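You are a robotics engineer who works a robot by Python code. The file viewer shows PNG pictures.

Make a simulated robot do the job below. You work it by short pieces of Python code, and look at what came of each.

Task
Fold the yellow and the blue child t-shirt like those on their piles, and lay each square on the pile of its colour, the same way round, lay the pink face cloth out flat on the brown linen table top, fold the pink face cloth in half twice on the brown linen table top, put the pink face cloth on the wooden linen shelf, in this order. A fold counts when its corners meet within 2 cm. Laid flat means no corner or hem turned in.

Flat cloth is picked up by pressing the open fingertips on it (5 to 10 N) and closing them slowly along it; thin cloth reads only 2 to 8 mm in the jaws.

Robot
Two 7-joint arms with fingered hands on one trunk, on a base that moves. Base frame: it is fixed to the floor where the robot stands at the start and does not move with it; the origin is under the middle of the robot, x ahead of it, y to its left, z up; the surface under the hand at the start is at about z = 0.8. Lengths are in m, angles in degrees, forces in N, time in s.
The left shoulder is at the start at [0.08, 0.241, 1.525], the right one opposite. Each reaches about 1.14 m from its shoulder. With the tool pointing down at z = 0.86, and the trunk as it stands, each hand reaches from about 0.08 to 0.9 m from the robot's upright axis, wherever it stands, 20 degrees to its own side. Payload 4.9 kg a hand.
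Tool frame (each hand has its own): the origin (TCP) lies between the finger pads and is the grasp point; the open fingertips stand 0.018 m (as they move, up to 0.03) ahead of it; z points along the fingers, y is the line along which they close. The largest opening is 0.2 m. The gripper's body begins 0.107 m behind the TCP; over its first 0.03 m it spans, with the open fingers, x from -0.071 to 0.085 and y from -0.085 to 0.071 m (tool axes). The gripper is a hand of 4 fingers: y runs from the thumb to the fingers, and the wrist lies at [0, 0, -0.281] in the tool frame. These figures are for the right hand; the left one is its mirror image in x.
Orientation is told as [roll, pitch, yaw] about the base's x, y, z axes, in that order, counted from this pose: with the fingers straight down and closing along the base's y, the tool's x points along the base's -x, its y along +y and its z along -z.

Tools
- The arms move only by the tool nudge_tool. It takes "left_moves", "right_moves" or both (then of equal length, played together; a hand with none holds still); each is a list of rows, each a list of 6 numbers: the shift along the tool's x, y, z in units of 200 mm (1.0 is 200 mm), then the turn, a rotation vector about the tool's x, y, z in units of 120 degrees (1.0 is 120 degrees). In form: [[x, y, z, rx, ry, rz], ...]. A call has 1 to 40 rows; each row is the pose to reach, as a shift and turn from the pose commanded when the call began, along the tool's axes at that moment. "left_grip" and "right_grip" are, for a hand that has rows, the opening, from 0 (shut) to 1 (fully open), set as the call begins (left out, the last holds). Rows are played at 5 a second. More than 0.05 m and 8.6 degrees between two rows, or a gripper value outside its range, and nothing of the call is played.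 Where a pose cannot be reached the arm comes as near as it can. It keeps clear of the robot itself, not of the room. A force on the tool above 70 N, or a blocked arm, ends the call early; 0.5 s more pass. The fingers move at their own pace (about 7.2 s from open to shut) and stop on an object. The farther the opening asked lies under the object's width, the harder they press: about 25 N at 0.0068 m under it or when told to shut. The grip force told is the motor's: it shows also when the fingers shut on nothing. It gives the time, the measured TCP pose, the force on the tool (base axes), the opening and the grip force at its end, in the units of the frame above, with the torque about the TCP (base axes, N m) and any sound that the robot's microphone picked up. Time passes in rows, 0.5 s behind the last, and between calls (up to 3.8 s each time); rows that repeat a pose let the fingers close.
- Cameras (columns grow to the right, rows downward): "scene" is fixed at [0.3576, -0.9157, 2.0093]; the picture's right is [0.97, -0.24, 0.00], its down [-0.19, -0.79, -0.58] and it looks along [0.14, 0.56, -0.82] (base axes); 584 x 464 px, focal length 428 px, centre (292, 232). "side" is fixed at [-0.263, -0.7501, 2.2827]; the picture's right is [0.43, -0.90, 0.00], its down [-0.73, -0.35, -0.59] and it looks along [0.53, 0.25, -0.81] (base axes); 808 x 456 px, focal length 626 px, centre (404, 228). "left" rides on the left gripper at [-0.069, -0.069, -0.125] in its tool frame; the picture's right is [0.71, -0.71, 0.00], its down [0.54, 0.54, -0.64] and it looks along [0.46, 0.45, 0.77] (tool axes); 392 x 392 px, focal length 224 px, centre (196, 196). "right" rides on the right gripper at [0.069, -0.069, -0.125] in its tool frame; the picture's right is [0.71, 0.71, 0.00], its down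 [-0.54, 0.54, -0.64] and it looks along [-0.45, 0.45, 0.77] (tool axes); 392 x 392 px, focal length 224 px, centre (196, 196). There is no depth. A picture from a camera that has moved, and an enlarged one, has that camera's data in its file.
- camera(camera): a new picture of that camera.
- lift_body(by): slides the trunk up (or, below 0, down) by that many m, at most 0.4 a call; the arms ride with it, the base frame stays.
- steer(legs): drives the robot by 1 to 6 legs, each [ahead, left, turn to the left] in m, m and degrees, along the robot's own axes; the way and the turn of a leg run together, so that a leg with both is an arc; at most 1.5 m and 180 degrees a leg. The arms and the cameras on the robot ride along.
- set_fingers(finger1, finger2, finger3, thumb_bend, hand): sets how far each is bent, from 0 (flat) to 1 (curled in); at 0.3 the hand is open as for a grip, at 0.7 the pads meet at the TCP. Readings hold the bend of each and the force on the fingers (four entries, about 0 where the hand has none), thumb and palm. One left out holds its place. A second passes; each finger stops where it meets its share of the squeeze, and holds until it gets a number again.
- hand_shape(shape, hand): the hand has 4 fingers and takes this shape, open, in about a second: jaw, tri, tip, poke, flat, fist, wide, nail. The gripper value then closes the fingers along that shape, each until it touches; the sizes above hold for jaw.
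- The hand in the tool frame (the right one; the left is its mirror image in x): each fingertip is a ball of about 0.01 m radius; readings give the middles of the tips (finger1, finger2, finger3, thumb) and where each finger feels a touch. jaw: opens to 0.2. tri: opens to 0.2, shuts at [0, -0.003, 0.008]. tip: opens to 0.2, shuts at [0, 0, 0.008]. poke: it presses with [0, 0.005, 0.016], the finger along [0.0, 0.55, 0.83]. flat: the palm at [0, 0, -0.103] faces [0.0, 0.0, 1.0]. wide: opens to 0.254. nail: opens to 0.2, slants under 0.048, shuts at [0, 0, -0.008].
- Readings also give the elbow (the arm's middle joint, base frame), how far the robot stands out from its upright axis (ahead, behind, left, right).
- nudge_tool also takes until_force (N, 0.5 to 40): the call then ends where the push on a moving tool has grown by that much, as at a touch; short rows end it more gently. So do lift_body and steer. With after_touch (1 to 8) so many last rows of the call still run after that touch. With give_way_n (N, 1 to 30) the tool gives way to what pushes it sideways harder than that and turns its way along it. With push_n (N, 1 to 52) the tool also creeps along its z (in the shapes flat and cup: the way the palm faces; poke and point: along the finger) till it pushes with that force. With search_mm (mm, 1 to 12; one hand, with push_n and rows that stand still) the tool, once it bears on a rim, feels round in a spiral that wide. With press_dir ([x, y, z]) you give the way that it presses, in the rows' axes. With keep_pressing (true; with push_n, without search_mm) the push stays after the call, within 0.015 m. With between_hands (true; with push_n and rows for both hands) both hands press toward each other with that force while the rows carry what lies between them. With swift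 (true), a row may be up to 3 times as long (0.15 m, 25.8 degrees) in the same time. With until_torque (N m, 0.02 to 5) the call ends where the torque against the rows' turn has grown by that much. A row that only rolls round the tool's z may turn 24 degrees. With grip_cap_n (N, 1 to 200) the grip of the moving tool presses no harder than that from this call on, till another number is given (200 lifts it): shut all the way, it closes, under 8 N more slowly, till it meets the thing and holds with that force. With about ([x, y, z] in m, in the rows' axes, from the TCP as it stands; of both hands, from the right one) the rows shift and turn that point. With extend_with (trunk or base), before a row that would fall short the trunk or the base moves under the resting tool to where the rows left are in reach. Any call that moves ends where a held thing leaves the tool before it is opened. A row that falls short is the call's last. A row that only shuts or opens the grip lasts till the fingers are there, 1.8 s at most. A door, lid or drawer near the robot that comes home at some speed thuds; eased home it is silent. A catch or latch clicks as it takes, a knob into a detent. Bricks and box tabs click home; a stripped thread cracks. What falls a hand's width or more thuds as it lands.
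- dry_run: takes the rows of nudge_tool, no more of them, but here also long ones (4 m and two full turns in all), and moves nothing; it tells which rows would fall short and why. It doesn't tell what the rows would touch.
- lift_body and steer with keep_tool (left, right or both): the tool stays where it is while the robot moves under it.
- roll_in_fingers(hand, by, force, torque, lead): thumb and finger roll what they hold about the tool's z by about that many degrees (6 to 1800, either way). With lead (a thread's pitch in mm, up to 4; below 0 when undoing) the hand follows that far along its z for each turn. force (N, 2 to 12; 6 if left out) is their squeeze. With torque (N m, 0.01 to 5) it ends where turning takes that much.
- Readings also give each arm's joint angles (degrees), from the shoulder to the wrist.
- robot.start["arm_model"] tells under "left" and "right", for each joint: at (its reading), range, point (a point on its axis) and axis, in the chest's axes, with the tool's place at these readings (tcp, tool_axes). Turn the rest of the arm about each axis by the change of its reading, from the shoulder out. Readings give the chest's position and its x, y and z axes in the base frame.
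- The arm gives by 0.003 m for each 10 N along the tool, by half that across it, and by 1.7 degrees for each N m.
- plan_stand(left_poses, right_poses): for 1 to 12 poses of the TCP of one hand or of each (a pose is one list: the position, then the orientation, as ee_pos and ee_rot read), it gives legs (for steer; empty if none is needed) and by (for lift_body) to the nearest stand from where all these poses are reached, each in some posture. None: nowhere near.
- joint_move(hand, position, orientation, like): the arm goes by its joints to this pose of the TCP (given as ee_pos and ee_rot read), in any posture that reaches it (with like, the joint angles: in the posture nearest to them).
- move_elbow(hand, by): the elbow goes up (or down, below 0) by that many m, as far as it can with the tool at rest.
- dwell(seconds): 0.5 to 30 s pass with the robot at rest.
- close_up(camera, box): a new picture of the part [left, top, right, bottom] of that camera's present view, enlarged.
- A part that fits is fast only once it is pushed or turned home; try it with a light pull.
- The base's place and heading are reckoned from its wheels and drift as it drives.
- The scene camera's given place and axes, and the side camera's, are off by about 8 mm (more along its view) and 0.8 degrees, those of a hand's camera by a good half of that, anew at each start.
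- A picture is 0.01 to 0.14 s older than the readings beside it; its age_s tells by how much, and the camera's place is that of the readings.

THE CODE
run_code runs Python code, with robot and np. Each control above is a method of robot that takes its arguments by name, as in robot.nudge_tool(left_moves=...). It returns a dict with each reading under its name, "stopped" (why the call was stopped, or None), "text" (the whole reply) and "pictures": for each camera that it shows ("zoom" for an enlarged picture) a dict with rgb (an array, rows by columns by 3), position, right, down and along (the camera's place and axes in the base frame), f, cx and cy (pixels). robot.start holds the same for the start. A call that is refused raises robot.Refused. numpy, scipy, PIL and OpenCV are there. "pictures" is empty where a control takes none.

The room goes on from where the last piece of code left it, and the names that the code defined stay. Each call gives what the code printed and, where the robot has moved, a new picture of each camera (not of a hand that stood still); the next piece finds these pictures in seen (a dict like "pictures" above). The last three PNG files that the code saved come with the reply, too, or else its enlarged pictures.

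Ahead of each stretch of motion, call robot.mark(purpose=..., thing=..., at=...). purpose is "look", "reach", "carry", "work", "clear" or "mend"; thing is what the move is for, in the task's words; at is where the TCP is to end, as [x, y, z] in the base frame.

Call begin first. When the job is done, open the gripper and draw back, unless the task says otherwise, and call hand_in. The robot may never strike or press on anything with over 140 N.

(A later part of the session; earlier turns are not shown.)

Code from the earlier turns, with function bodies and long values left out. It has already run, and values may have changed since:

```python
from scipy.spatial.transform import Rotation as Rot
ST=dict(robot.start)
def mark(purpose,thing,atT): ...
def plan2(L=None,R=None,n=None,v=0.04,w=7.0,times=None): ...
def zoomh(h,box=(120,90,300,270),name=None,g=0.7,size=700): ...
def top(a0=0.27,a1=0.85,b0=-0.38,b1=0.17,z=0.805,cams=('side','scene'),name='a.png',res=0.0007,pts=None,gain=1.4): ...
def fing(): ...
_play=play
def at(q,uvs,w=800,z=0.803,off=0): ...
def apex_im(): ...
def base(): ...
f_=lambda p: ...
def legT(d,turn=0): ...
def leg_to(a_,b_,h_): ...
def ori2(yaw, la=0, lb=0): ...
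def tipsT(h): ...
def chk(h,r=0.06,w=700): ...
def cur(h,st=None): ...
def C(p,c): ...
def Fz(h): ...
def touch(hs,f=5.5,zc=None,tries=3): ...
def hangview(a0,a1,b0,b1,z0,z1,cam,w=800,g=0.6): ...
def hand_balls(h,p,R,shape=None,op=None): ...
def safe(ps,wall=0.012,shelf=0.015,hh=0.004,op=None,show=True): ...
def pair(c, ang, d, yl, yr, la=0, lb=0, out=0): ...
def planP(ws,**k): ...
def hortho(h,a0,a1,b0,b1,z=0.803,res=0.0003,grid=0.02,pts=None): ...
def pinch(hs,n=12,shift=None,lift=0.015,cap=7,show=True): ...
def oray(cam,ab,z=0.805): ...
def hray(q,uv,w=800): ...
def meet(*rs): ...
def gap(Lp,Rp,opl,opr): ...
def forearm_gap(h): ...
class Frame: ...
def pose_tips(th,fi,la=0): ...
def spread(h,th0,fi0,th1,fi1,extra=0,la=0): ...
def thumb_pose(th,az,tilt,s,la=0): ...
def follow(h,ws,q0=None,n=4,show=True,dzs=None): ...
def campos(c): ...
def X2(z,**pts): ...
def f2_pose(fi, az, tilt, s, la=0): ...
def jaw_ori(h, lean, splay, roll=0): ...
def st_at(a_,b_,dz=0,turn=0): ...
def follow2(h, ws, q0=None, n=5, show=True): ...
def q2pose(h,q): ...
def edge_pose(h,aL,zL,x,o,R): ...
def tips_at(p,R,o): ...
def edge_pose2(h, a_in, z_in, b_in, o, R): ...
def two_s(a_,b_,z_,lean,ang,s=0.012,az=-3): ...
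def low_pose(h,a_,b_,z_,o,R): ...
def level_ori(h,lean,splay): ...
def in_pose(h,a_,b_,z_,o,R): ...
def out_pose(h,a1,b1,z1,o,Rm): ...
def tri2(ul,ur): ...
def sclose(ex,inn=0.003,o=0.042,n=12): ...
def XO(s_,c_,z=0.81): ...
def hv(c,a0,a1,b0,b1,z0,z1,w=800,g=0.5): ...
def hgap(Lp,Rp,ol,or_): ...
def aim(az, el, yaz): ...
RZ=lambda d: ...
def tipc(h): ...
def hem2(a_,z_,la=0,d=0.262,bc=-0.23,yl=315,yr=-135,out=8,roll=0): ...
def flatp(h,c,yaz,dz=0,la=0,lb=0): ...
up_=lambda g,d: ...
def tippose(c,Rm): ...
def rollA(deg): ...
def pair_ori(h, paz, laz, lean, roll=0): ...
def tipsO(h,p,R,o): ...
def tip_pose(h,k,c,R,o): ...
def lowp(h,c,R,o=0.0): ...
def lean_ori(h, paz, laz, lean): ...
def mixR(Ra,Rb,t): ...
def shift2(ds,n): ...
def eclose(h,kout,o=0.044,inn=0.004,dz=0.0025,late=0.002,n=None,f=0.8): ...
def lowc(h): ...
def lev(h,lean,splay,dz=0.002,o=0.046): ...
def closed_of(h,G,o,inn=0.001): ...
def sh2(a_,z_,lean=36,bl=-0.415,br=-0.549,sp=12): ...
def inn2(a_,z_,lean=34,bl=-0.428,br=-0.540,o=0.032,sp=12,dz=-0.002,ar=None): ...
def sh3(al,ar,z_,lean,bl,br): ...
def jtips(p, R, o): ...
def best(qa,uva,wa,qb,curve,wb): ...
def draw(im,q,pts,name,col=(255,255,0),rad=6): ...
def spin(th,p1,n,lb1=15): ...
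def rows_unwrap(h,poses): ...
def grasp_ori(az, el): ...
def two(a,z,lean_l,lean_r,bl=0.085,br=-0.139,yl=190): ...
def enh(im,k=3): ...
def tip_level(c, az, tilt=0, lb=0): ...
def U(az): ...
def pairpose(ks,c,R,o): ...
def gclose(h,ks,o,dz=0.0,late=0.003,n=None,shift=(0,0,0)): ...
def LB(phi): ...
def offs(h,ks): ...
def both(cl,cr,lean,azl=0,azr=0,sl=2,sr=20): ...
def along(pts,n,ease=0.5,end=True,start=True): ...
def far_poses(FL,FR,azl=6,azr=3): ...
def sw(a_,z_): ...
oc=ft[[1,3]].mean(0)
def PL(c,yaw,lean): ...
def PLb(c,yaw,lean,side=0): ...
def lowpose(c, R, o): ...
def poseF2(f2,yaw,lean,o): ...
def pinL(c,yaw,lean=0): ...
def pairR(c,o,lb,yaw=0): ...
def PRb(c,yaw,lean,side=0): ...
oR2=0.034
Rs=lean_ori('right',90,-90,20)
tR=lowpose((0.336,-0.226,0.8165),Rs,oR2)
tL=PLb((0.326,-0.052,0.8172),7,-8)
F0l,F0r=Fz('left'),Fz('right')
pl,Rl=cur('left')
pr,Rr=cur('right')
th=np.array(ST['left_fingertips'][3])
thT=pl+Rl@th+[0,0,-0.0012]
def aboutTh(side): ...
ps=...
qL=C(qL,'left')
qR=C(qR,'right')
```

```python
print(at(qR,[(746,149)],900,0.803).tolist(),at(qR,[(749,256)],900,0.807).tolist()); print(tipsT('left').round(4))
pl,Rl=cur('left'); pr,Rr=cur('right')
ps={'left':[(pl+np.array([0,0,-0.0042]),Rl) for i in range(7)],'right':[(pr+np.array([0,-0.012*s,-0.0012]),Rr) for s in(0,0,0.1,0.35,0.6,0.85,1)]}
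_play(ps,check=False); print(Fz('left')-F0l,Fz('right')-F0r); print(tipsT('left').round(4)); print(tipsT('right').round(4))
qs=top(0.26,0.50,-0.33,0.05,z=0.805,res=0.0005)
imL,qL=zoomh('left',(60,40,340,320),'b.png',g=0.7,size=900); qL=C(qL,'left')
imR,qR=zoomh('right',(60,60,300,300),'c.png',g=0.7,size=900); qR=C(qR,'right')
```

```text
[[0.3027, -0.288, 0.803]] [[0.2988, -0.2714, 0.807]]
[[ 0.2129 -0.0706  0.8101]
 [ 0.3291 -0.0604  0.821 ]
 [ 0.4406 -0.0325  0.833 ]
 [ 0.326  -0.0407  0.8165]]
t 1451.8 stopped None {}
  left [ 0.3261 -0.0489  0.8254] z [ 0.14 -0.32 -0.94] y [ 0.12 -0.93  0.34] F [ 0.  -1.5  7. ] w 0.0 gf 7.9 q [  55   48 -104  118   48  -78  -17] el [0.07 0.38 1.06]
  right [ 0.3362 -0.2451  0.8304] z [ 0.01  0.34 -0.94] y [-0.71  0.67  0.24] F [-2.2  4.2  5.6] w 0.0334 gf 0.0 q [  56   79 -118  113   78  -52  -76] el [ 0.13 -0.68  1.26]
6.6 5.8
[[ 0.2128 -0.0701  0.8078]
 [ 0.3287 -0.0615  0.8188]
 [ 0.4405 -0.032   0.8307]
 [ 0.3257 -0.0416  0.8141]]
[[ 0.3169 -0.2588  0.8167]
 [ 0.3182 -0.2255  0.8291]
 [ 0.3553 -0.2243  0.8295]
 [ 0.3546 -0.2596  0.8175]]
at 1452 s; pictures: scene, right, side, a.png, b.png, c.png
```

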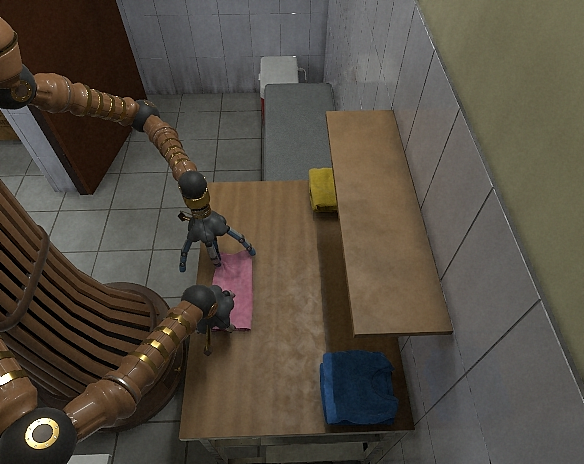

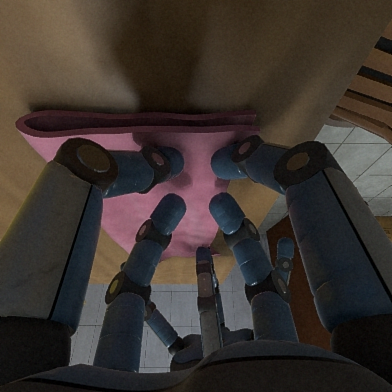

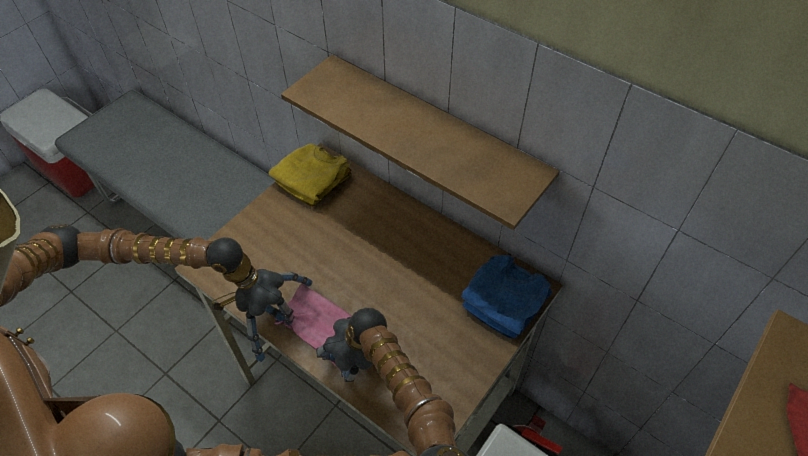

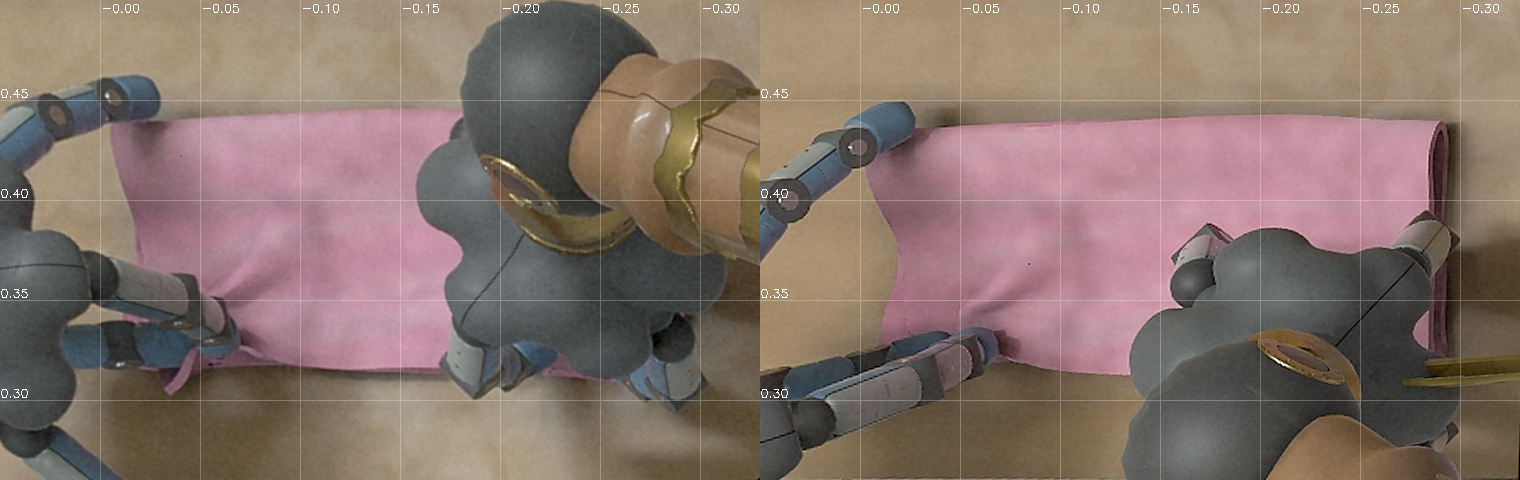

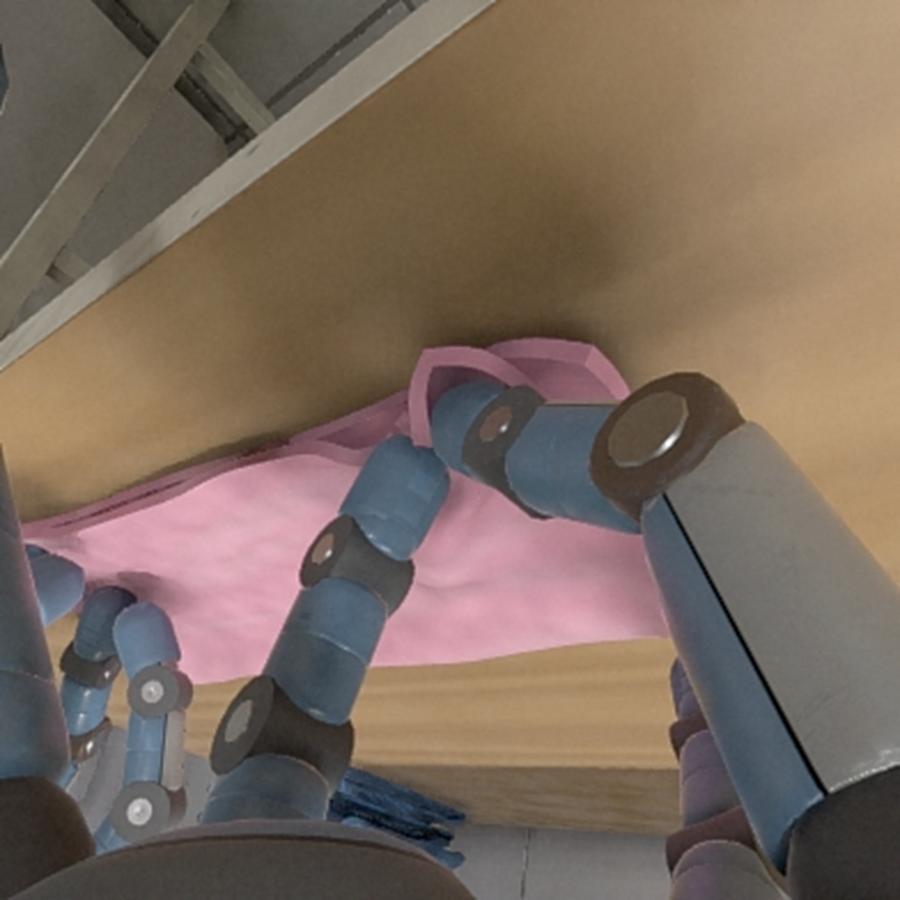

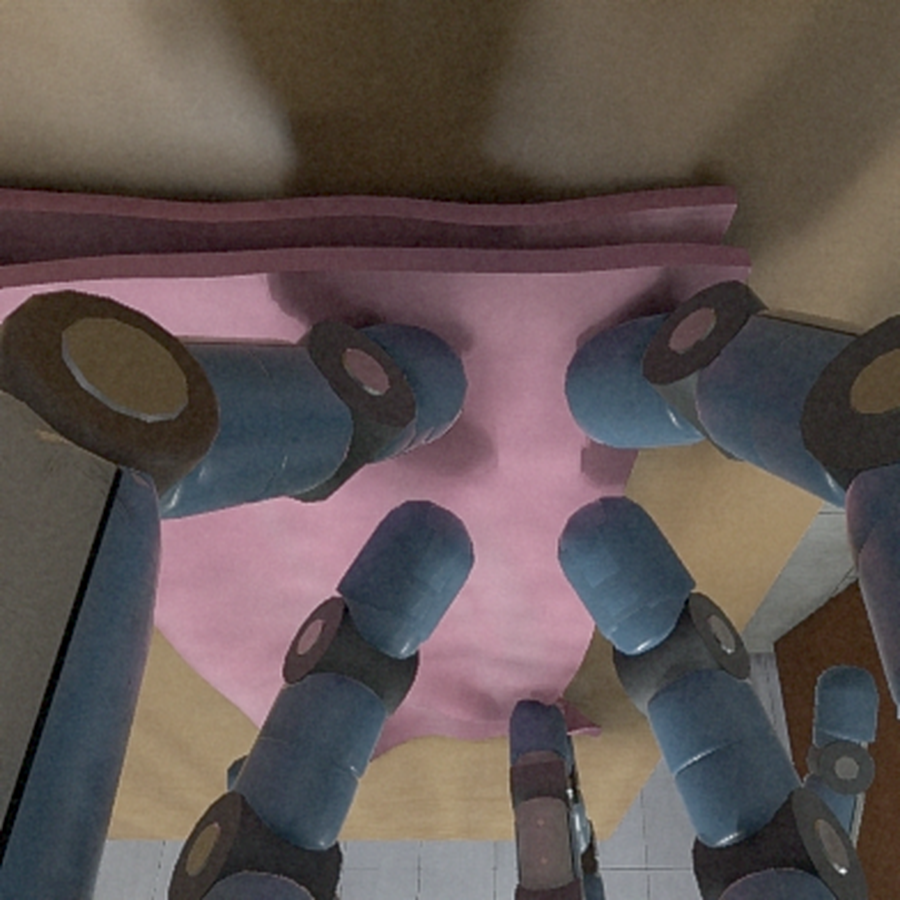

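```python
print(at(qR,[(736,205)],900,0.803).tolist(),at(qR,[(749,266)],900,0.807).tolist())
pr,Rr=cur('right')
ps={'right':[(pr+np.array([0.002*s,-0.0075*s,-0.0012]),Rr) for s in(0.3,0.65,1)]}
_play(ps,check=False); print(Fz('left')-F0l,Fz('right')-F0r); print(tipsT('right').round(4))
qs=top(0.26,0.50,-0.33,0.05,z=0.805,res=0.0005)
imL,qL=zoomh('left',(60,40,340,320),'b.png',g=0.7,size=900); qL=C(qL,'left')
imR,qR=zoomh('right',(60,60,300,300),'c.png',g=0.7,size=900); qR=C(qR,'right')
```

```text
[[0.3019, -0.2887, 0.803]] [[0.2983, -0.2799, 0.807]]
t 1452.9 stopped None {}
  left [ 0.3259 -0.0495  0.8249] z [ 0.14 -0.32 -0.94] y [ 0.12 -0.93  0.34] F [ 0.1 -3.   5.4] w 0.0 gf 8.0 q [  55   48 -104  118   48  -78  -17] el [0.07 0.38 1.06]
  right [ 0.3379 -0.2524  0.8296] z [ 0.01  0.34 -0.94] y [-0.71  0.67  0.24] F [-3.8  6.4  7. ] w 0.0343 gf 0.1 q [  56   80 -119  113   79  -51  -77] el [ 0.13 -0.69  1.26]
5.0 7.2
[[ 0.3186 -0.2661  0.8159]
 [ 0.3199 -0.2328  0.8284]
 [ 0.357  -0.2316  0.8287]
 [ 0.3564 -0.2668  0.8167]]
at 1453 s; pictures: scene, right, side, a.png, b.png, c.png
```

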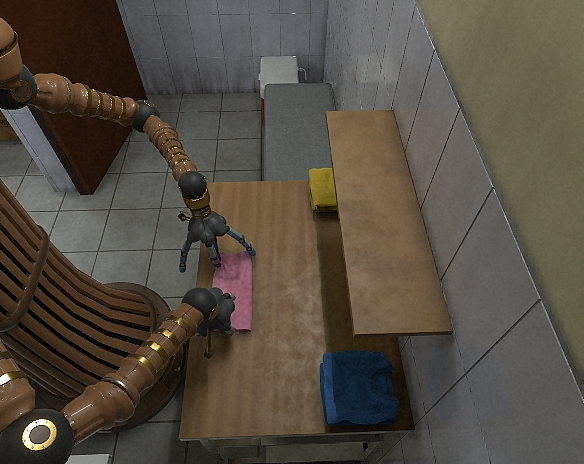

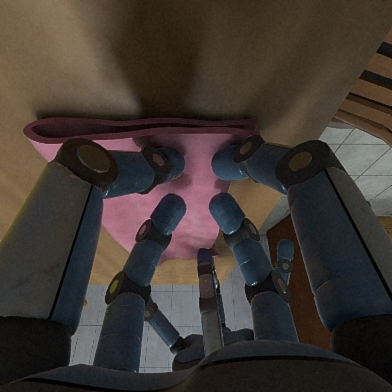

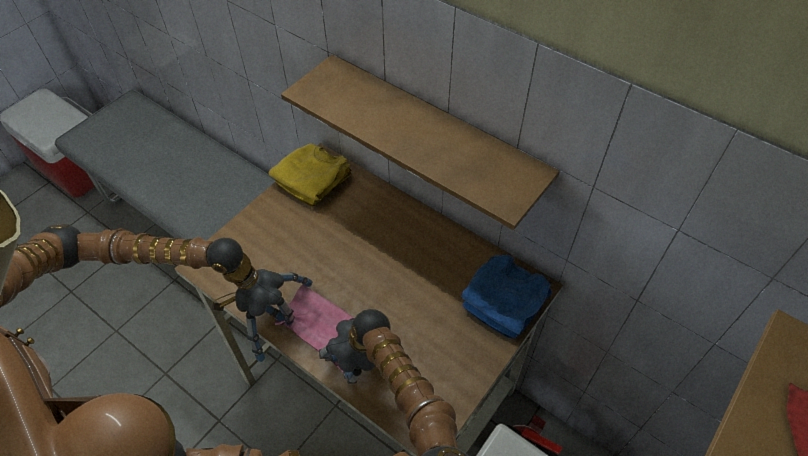

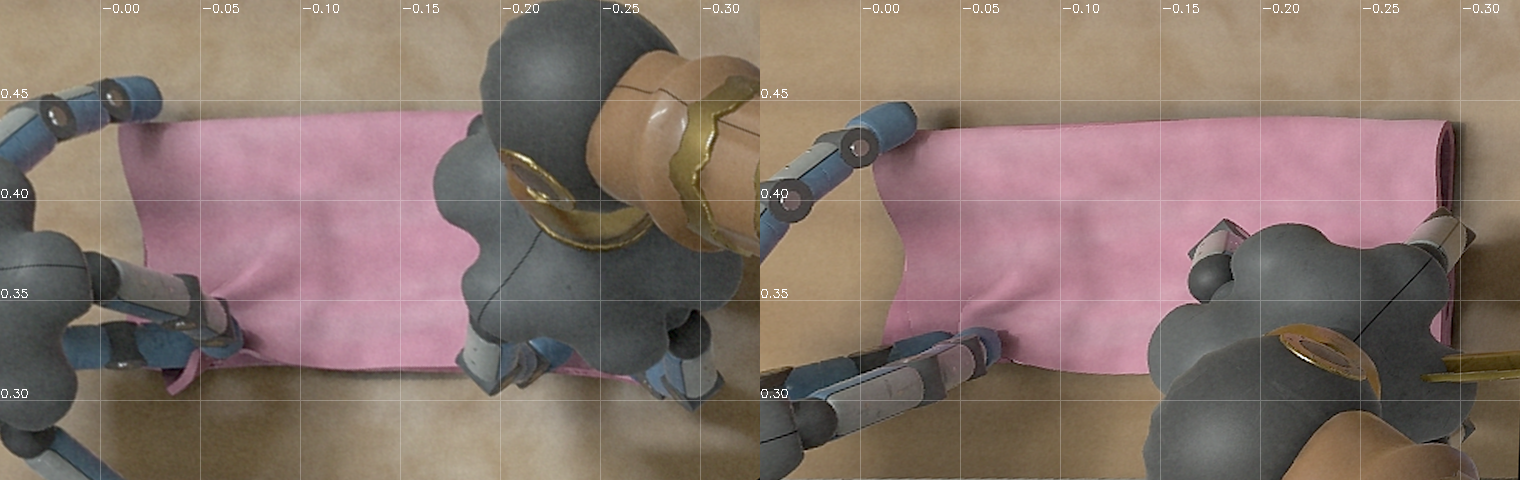

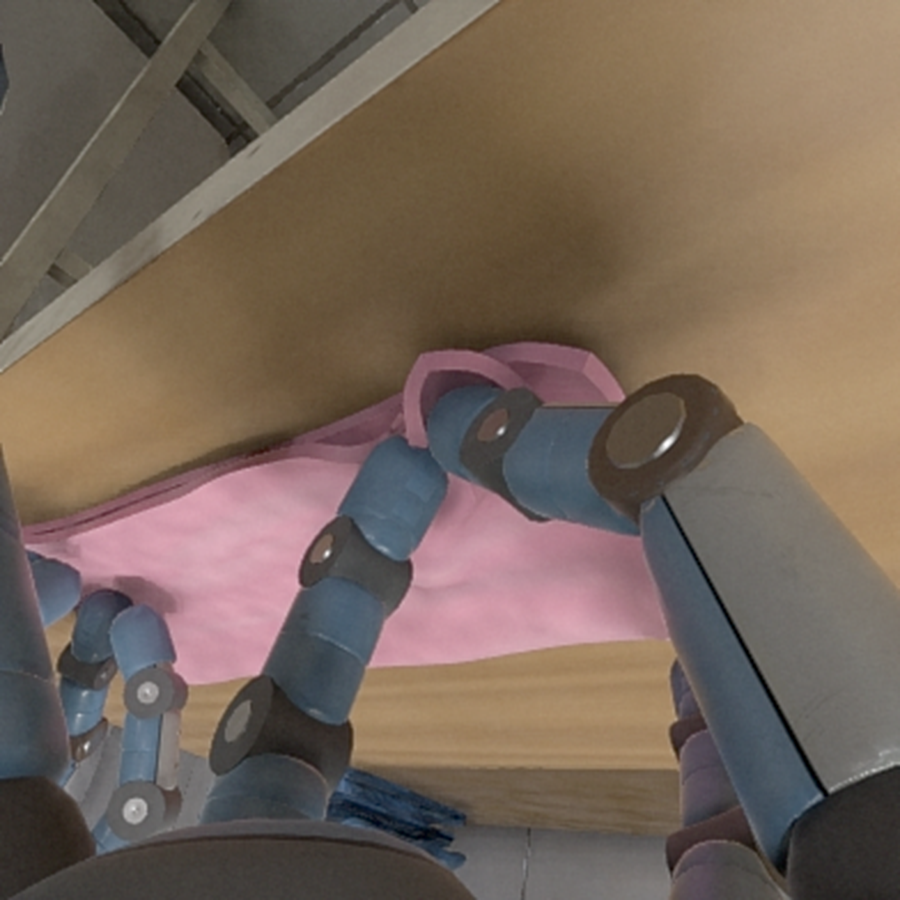

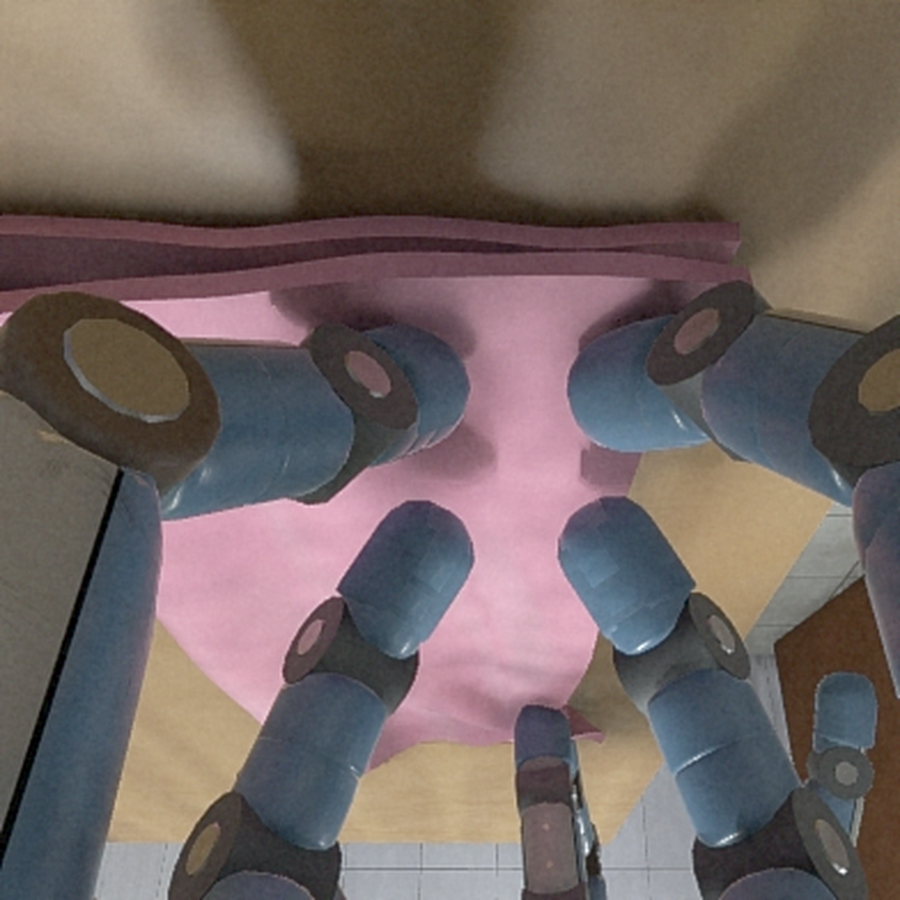

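```python
pr,Rr=cur('right'); pl,Rl=cur('left'); c=pl+Rl@oc; print(c)
seq=[((0.327,-0.052,0.8185),7,14),((0.328,-0.051,0.8195),6,8),((0.329,-0.048,0.8195),4,3),((0.330,-0.045,0.819),2,0),((0.331,-0.042,0.8185),0,0),((0.332,-0.039,0.818),-2,0),((0.333,-0.037,0.818),-3,0),((0.333,-0.036,0.818),-4,0),((0.333,-0.036,0.818),-4,0),((0.333,-0.036,0.818),-4,0)]
def PLs(c,yaw,lean,side):
    R=Rot.from_rotvec([-np.radians(side),0,0]).as_matrix()@RZ(yaw)@ori2(180,lean,0); return (np.array(c,float)-R@oc,R)
ps={'left':[PLs(c_,y,-8,s) for c_,y,s in seq],'right':[(pr+np.array([0,0.004*min(1,(i+1)/2),-0.0002]),Rr) for i in range(len(seq))]}
mark('work','pink face cloth',ps['left'][-1][0])
_play(ps,lg=0.03/0.2,check=False); fing(); print(tipsT('left').round(4))
qs=top(0.26,0.50,-0.33,0.05,z=0.805,res=0.0005)
imL,qL=zoomh('left',(60,40,340,320),'b.png',g=0.7,size=900); qL=C(qL,'left')
imR,qR=zoomh('right',(60,60,300,300),'c.png',g=0.7,size=900); qR=C(qR,'right')
```

```text
[ 0.3267606  -0.05102363  0.8160566 ]
t 1455.4 stopped None {}
  left [ 0.3322 -0.0371  0.8247] z [ 0.14 -0.   -0.99] y [-0.07 -1.   -0.01] F [-1.  -0.4  0.1] w 0.0272 gf 1.0 q [  40   56 -102  114   46  -92  -18] el [0.16 0.34 1.1 ]
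  right [ 0.338  -0.251   0.8299] z [ 0.    0.34 -0.94] y [-0.7   0.67  0.24] F [-4.4 -0.1 10.3] w 0.0344 gf 0.0 q [  56   80 -118  113   79  -51  -76] el [ 0.13 -0.69  1.26]
  left ff [0.0, 0.0, 0.0, 0.0, 0.0, 0.0] tips [[-133, 0, -3], [0, 18, 6], [137, 0, -6], [0, -21, 7]]
  right ff [0.0, 0.1, 0.0, 0.0, 0.0, 0.0] tips [[27, 0, 8], [0, 26, 8], [-27, 0, 8], [0, -27, 8]]
[[ 0.2    -0.0279  0.8096]
 [ 0.332  -0.0555  0.8189]
 [ 0.4666 -0.0466  0.8493]
 [ 0.3346 -0.0166  0.818 ]]
at 1455 s; pictures: scene, left, side, a.png, b.png, c.png
```

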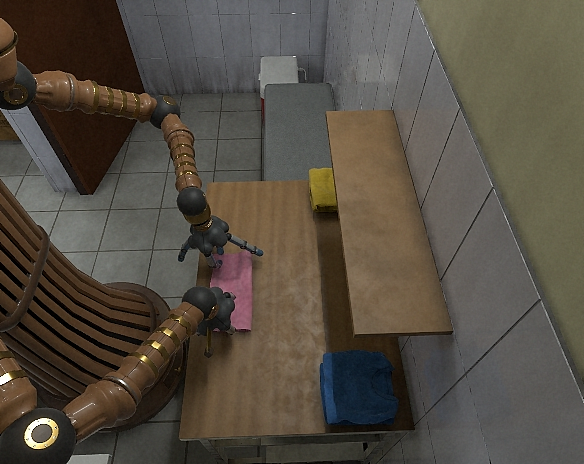

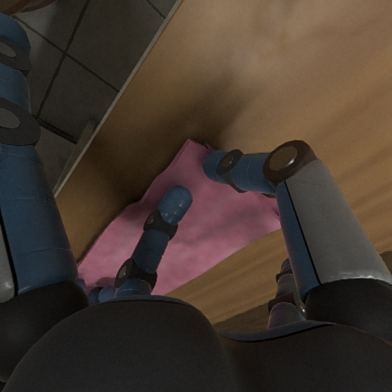

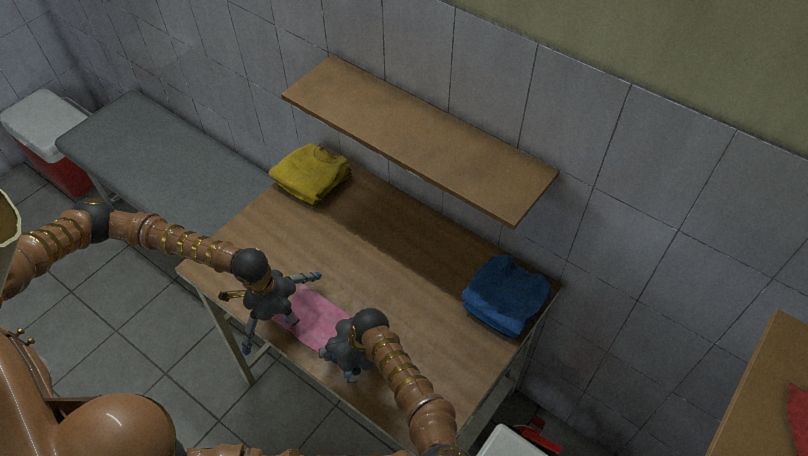

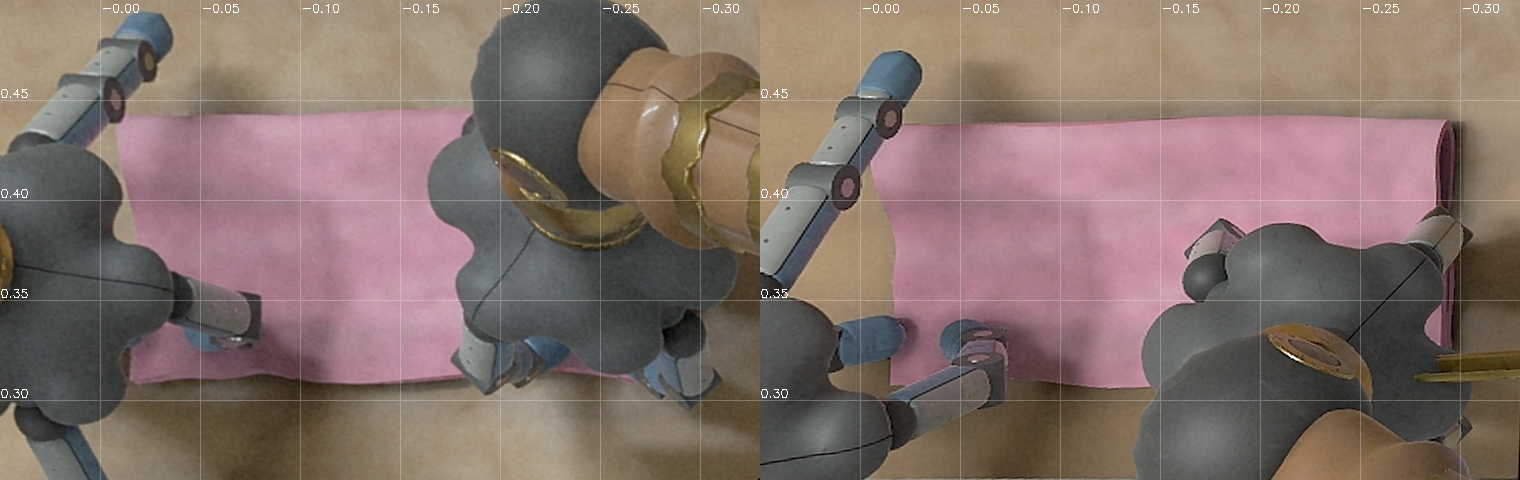

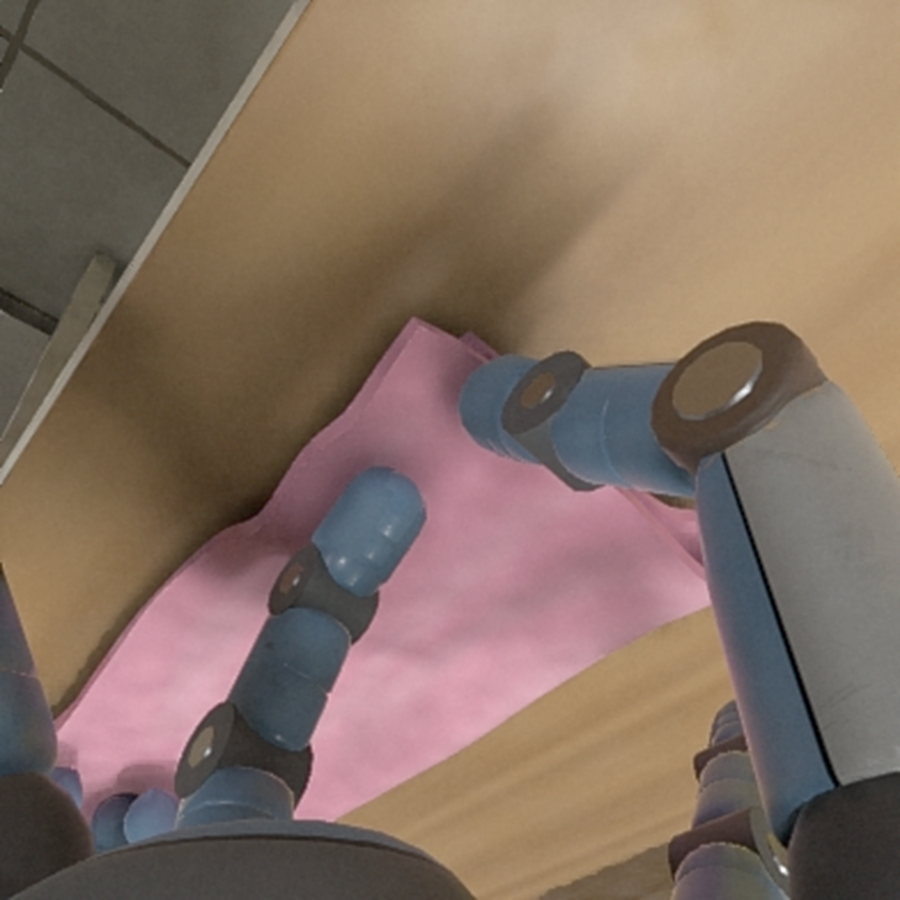

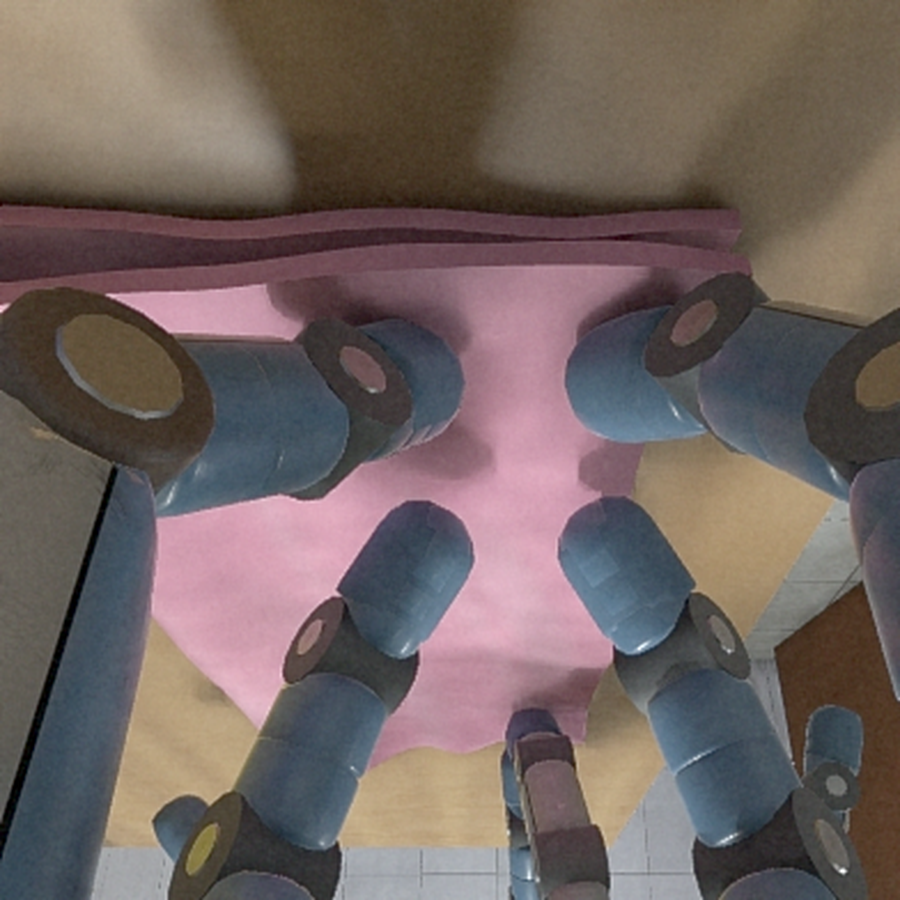

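```python
print(at(qL,[(413,319)],900,0.808).tolist(),at(qL,[(470,333)],900,0.803).tolist())
pr,Rr=cur('right'); pl,Rl=cur('left')
tL=PLb((0.36,-0.02,0.865),0,-4); tR=(pr+[-0.015,-0.06,0.075],LB(10)@Rr)
mark('clear','pink face cloth',tL[0])
ps=plan2(L=[(pl+[0,0.001,0.02],Rl),tL],R=[(pr+[0,0,0.02],Rr),tR],n=8)
safe(ps); _play(ps,lg=0.045/0.2)
qs=top(0.26,0.50,-0.33,0.05,z=0.805,res=0.0005)
imL,qL=zoomh('left',(100,60,340,300),'b.png',g=0.7,size=900); qL=C(qL,'left')
imR,qR=zoomh('right',(90,90,300,300),'c.png',g=0.7,size=900); qR=C(qR,'right')
```

```text
[[0.3065, -0.0153, 0.808]] [[0.3212, -0.0122, 0.803]]
left 8 rows; wall gap 0.358 shelf gap 0.289 zmin 0.807
right 8 rows; wall gap 0.467 shelf gap 0.300 zmin 0.815
hand-hand gap 0.087
t 1457.4 stopped None {}
  left [ 0.3591 -0.0224  0.8736] z [ 0.07  0.   -1.  ] y [ 0. -1. -0.] F [-0.6  0.5 -1.2] w 0.0458 gf 0.1 q [ 39  59 -95 112  55 -96 -18] el [0.17 0.34 1.12]
  right [ 0.3234 -0.3119  0.9017] z [ 0.16  0.34 -0.93] y [-0.74  0.67  0.11] F [-2.2  1.1  0.4] w 0.0343 gf 0.0 q [  68   86 -117  126   71  -49  -75] el [ 0.05 -0.74  1.31]
at 1457 s; pictures: scene, right, left, side, a.png, b.png, c.png
```

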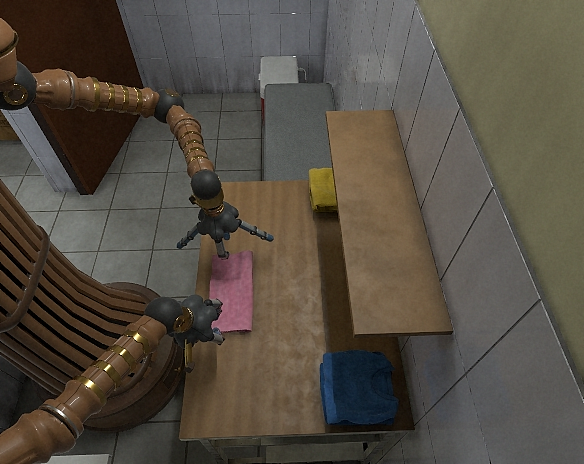

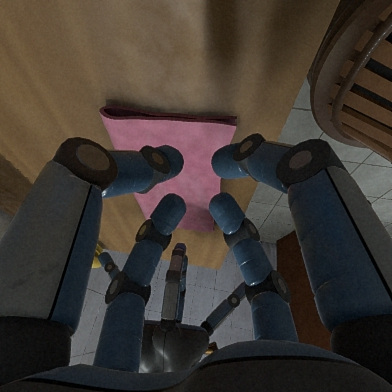

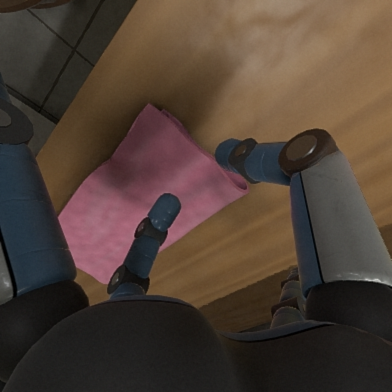

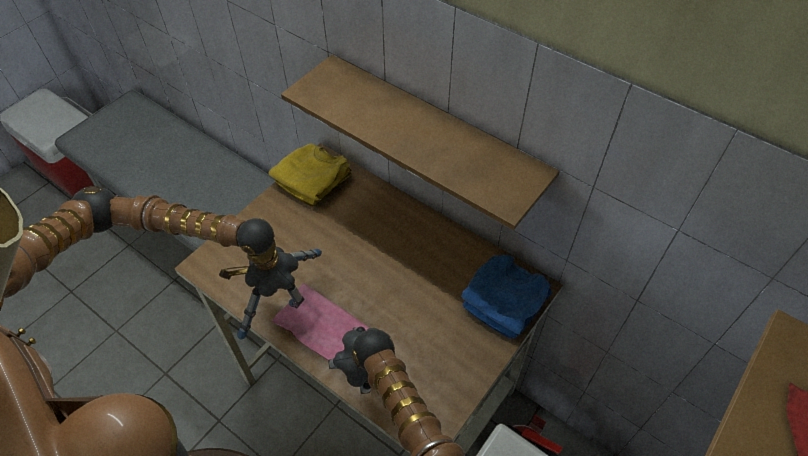

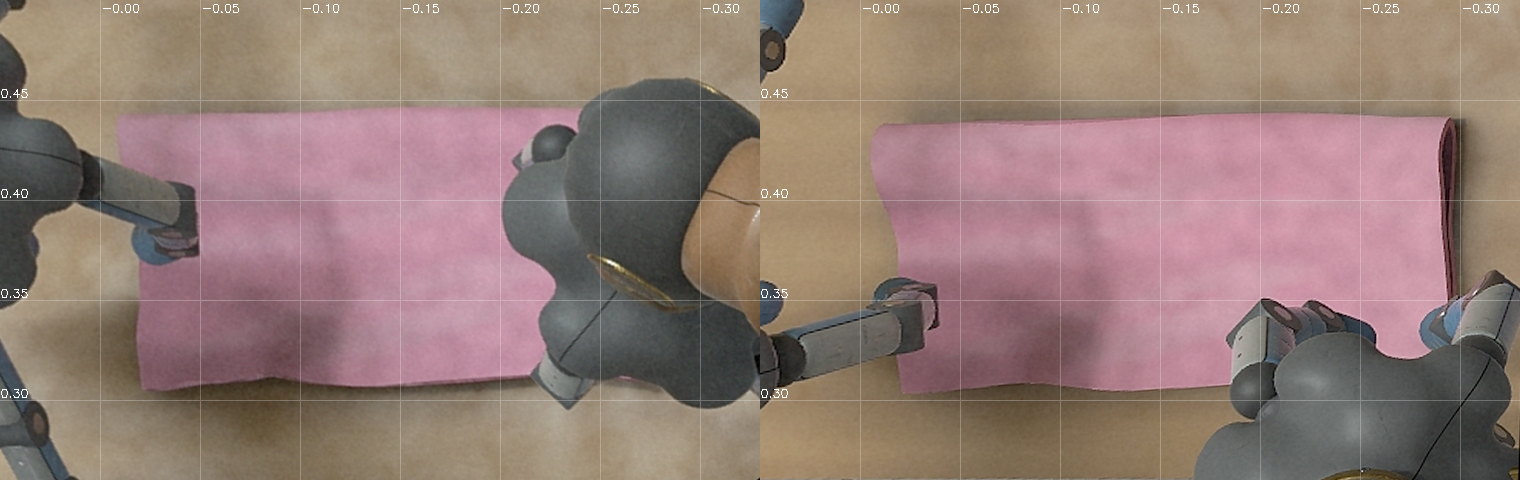

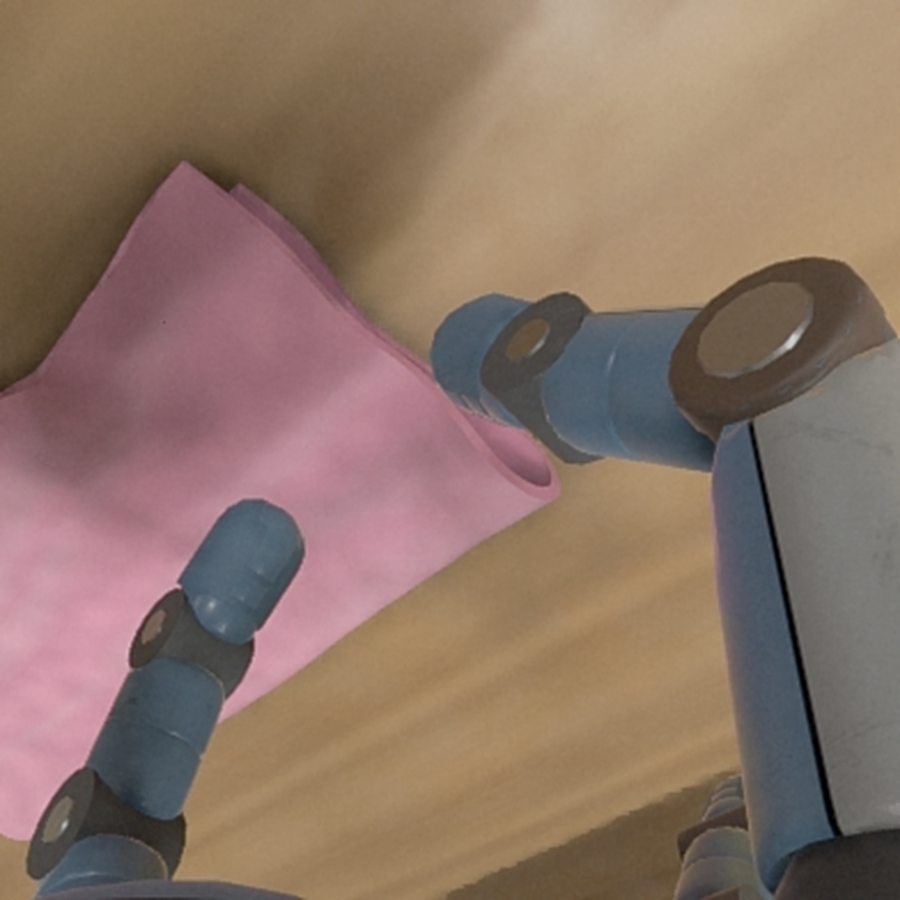

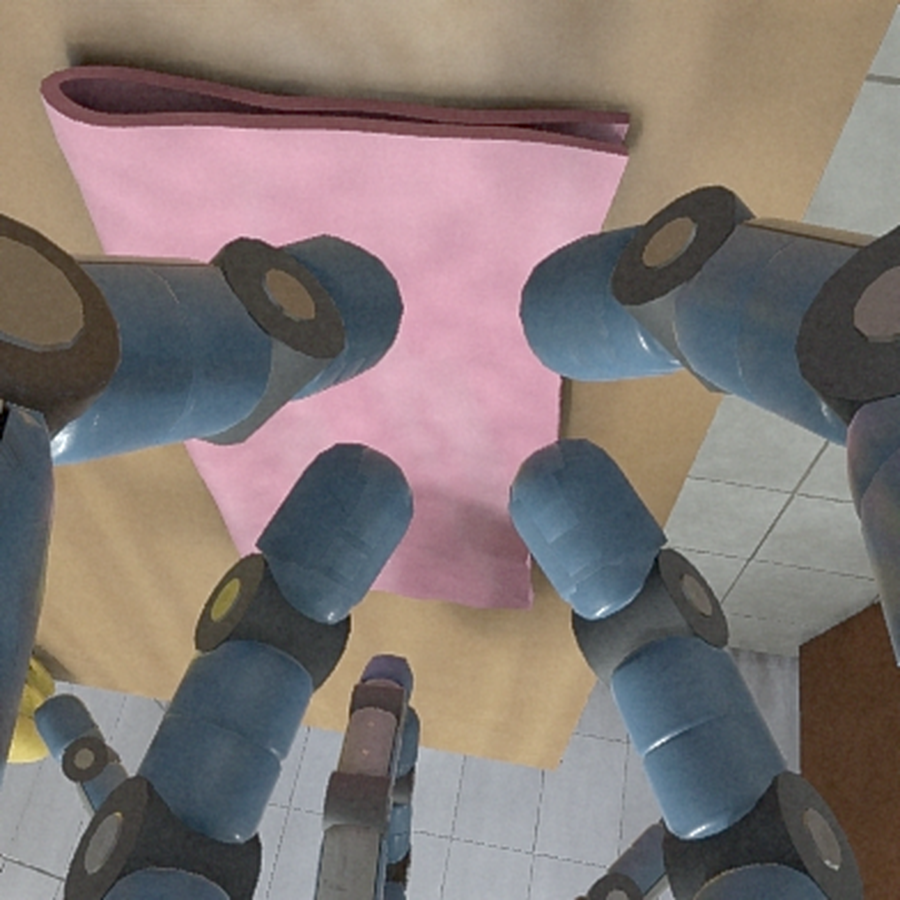

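```python
for zt in(0.806,0.809): print('TL',at(qL,[(184,163)],900,zt).tolist())
print('BL',at(qL,[(238,185)],900,0.803).tolist(),'nose',at(qL,[(558,487)],900,0.81).tolist())
print(meet(hray(qL,(184,163),900),hray(qR,(531,606),900)))
print('BR',at(qR,[(629,124)],900,0.803).tolist(),'TR',at(qR,[(627,155)],900,0.807).tolist(),'nose',at(qR,[(41,90)],900,0.808).tolist())
imL2,qL2=zoomh('left',(135,90,215,170),'b.png',g=0.55,size=900); qL2=C(qL2,'left')
```

```text
TL [[0.3045, -0.0212, 0.806]]
TL [[0.3041, -0.0201, 0.809]]
BL [[0.3169, -0.0178, 0.803]] nose [[0.4425, -0.0195, 0.81]]
(array([ 0.3045, -0.02  ,  0.8093]), [0.0005, 0.0005])
BR [[0.3021, -0.2963, 0.803]] TR [[0.3014, -0.291, 0.807]] nose [[0.4426, -0.2903, 0.808]]
at 1457 s; pictures: b.png
```

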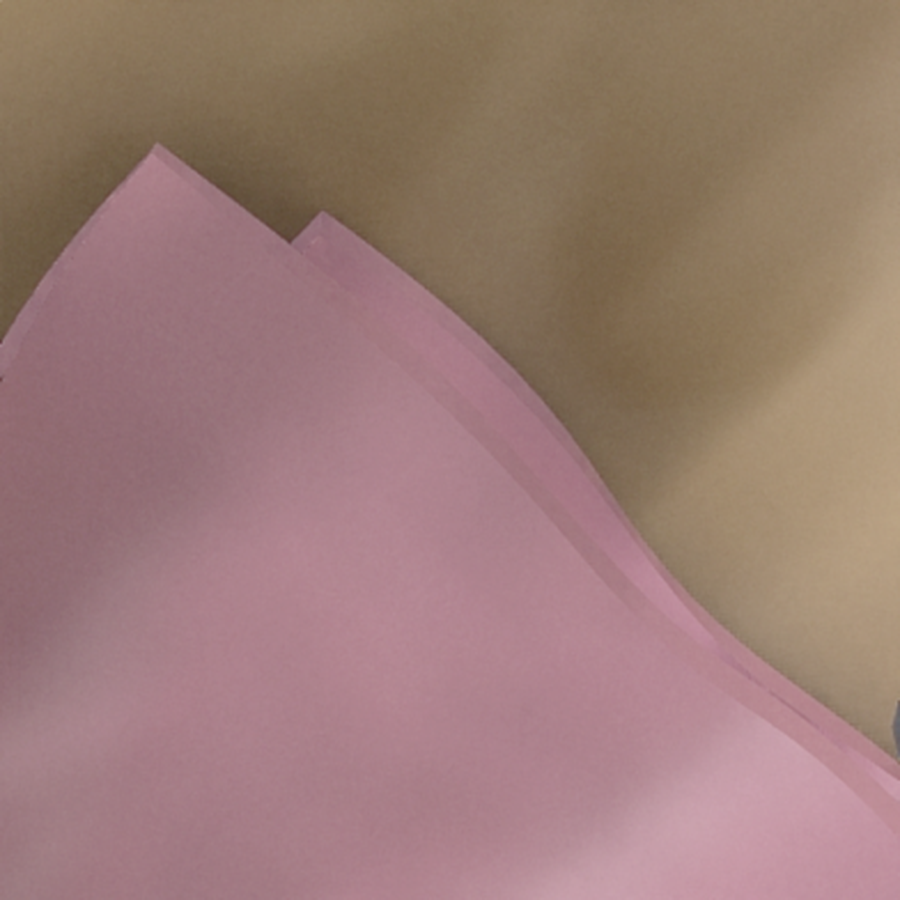

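```python
o2=0.047
tL=PLb((0.345,-0.2505,0.832),0,-6)
tR=(np.array([0.23,-0.44,0.89]),LB(35)@lean_ori('right',90,-90,8))
mark('reach','pink face cloth',tL[0])
pl,Rl=cur('left')
ps=plan2(L=[PLb((0.355,-0.10,0.868),0,-5),PLb((0.347,-0.225,0.855),0,-6),tL],R=[tR],n=13)
safe(ps); print([round(float(hgap(l,r,o2,0.06)),3) for l,r in zip(ps['left'],ps['right'])])
_play(ps,lg=o2/0.2,rg_=0.06/0.2); print(tipsT('left').round(4))
imL,qL=zoomh('left',(100,70,300,270),None,g=0.7,size=900); qL=C(qL,'left')
tp=tipsT('left')[[1,3]].copy(); tp[:,2]=0.807; draw(imL,qL,tp,'b.png')
imR,qR=zoomh('right',(100,100,320,320),'c.png',g=0.7,size=900); qR=C(qR,'right')
```

```text
left 13 rows; wall gap 0.359 shelf gap 0.290 zmin 0.822
right 13 rows; wall gap 0.494 shelf gap 0.343 zmin 0.860
hand-hand gap 0.081
[0.144, 0.137, 0.129, 0.12, 0.111, 0.102, 0.093, 0.086, 0.08, 0.077, 0.076, 0.075, 0.076]
t 1460.5 stopped None {}
  left [ 0.3445 -0.2513  0.8405] z [ 0.1  -0.   -0.99] y [-0. -1.  0.] F [-0.7 -0.8 -0.3] w 0.0474 gf 0.1 q [  7  57 -88  93  51 -93  -6] el [0.23 0.14 1.12]
  right [ 0.23   -0.4397  0.8885] z [ 0.57  0.14 -0.81] y [-0.63  0.7  -0.33] F [-0.9 -1.2 -0.5] w 0.0598 gf 0.1 q [ 101   81 -133  143   19  -48  -70] el [-0.2  -0.78  1.26]
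[[ 0.1987 -0.251   0.8374]
 [ 0.3456 -0.2843  0.8317]
 [ 0.486  -0.2511  0.8661]
 [ 0.3457 -0.2182  0.8326]]
at 1460 s; pictures: scene, right, left, side, b.png, c.png
```

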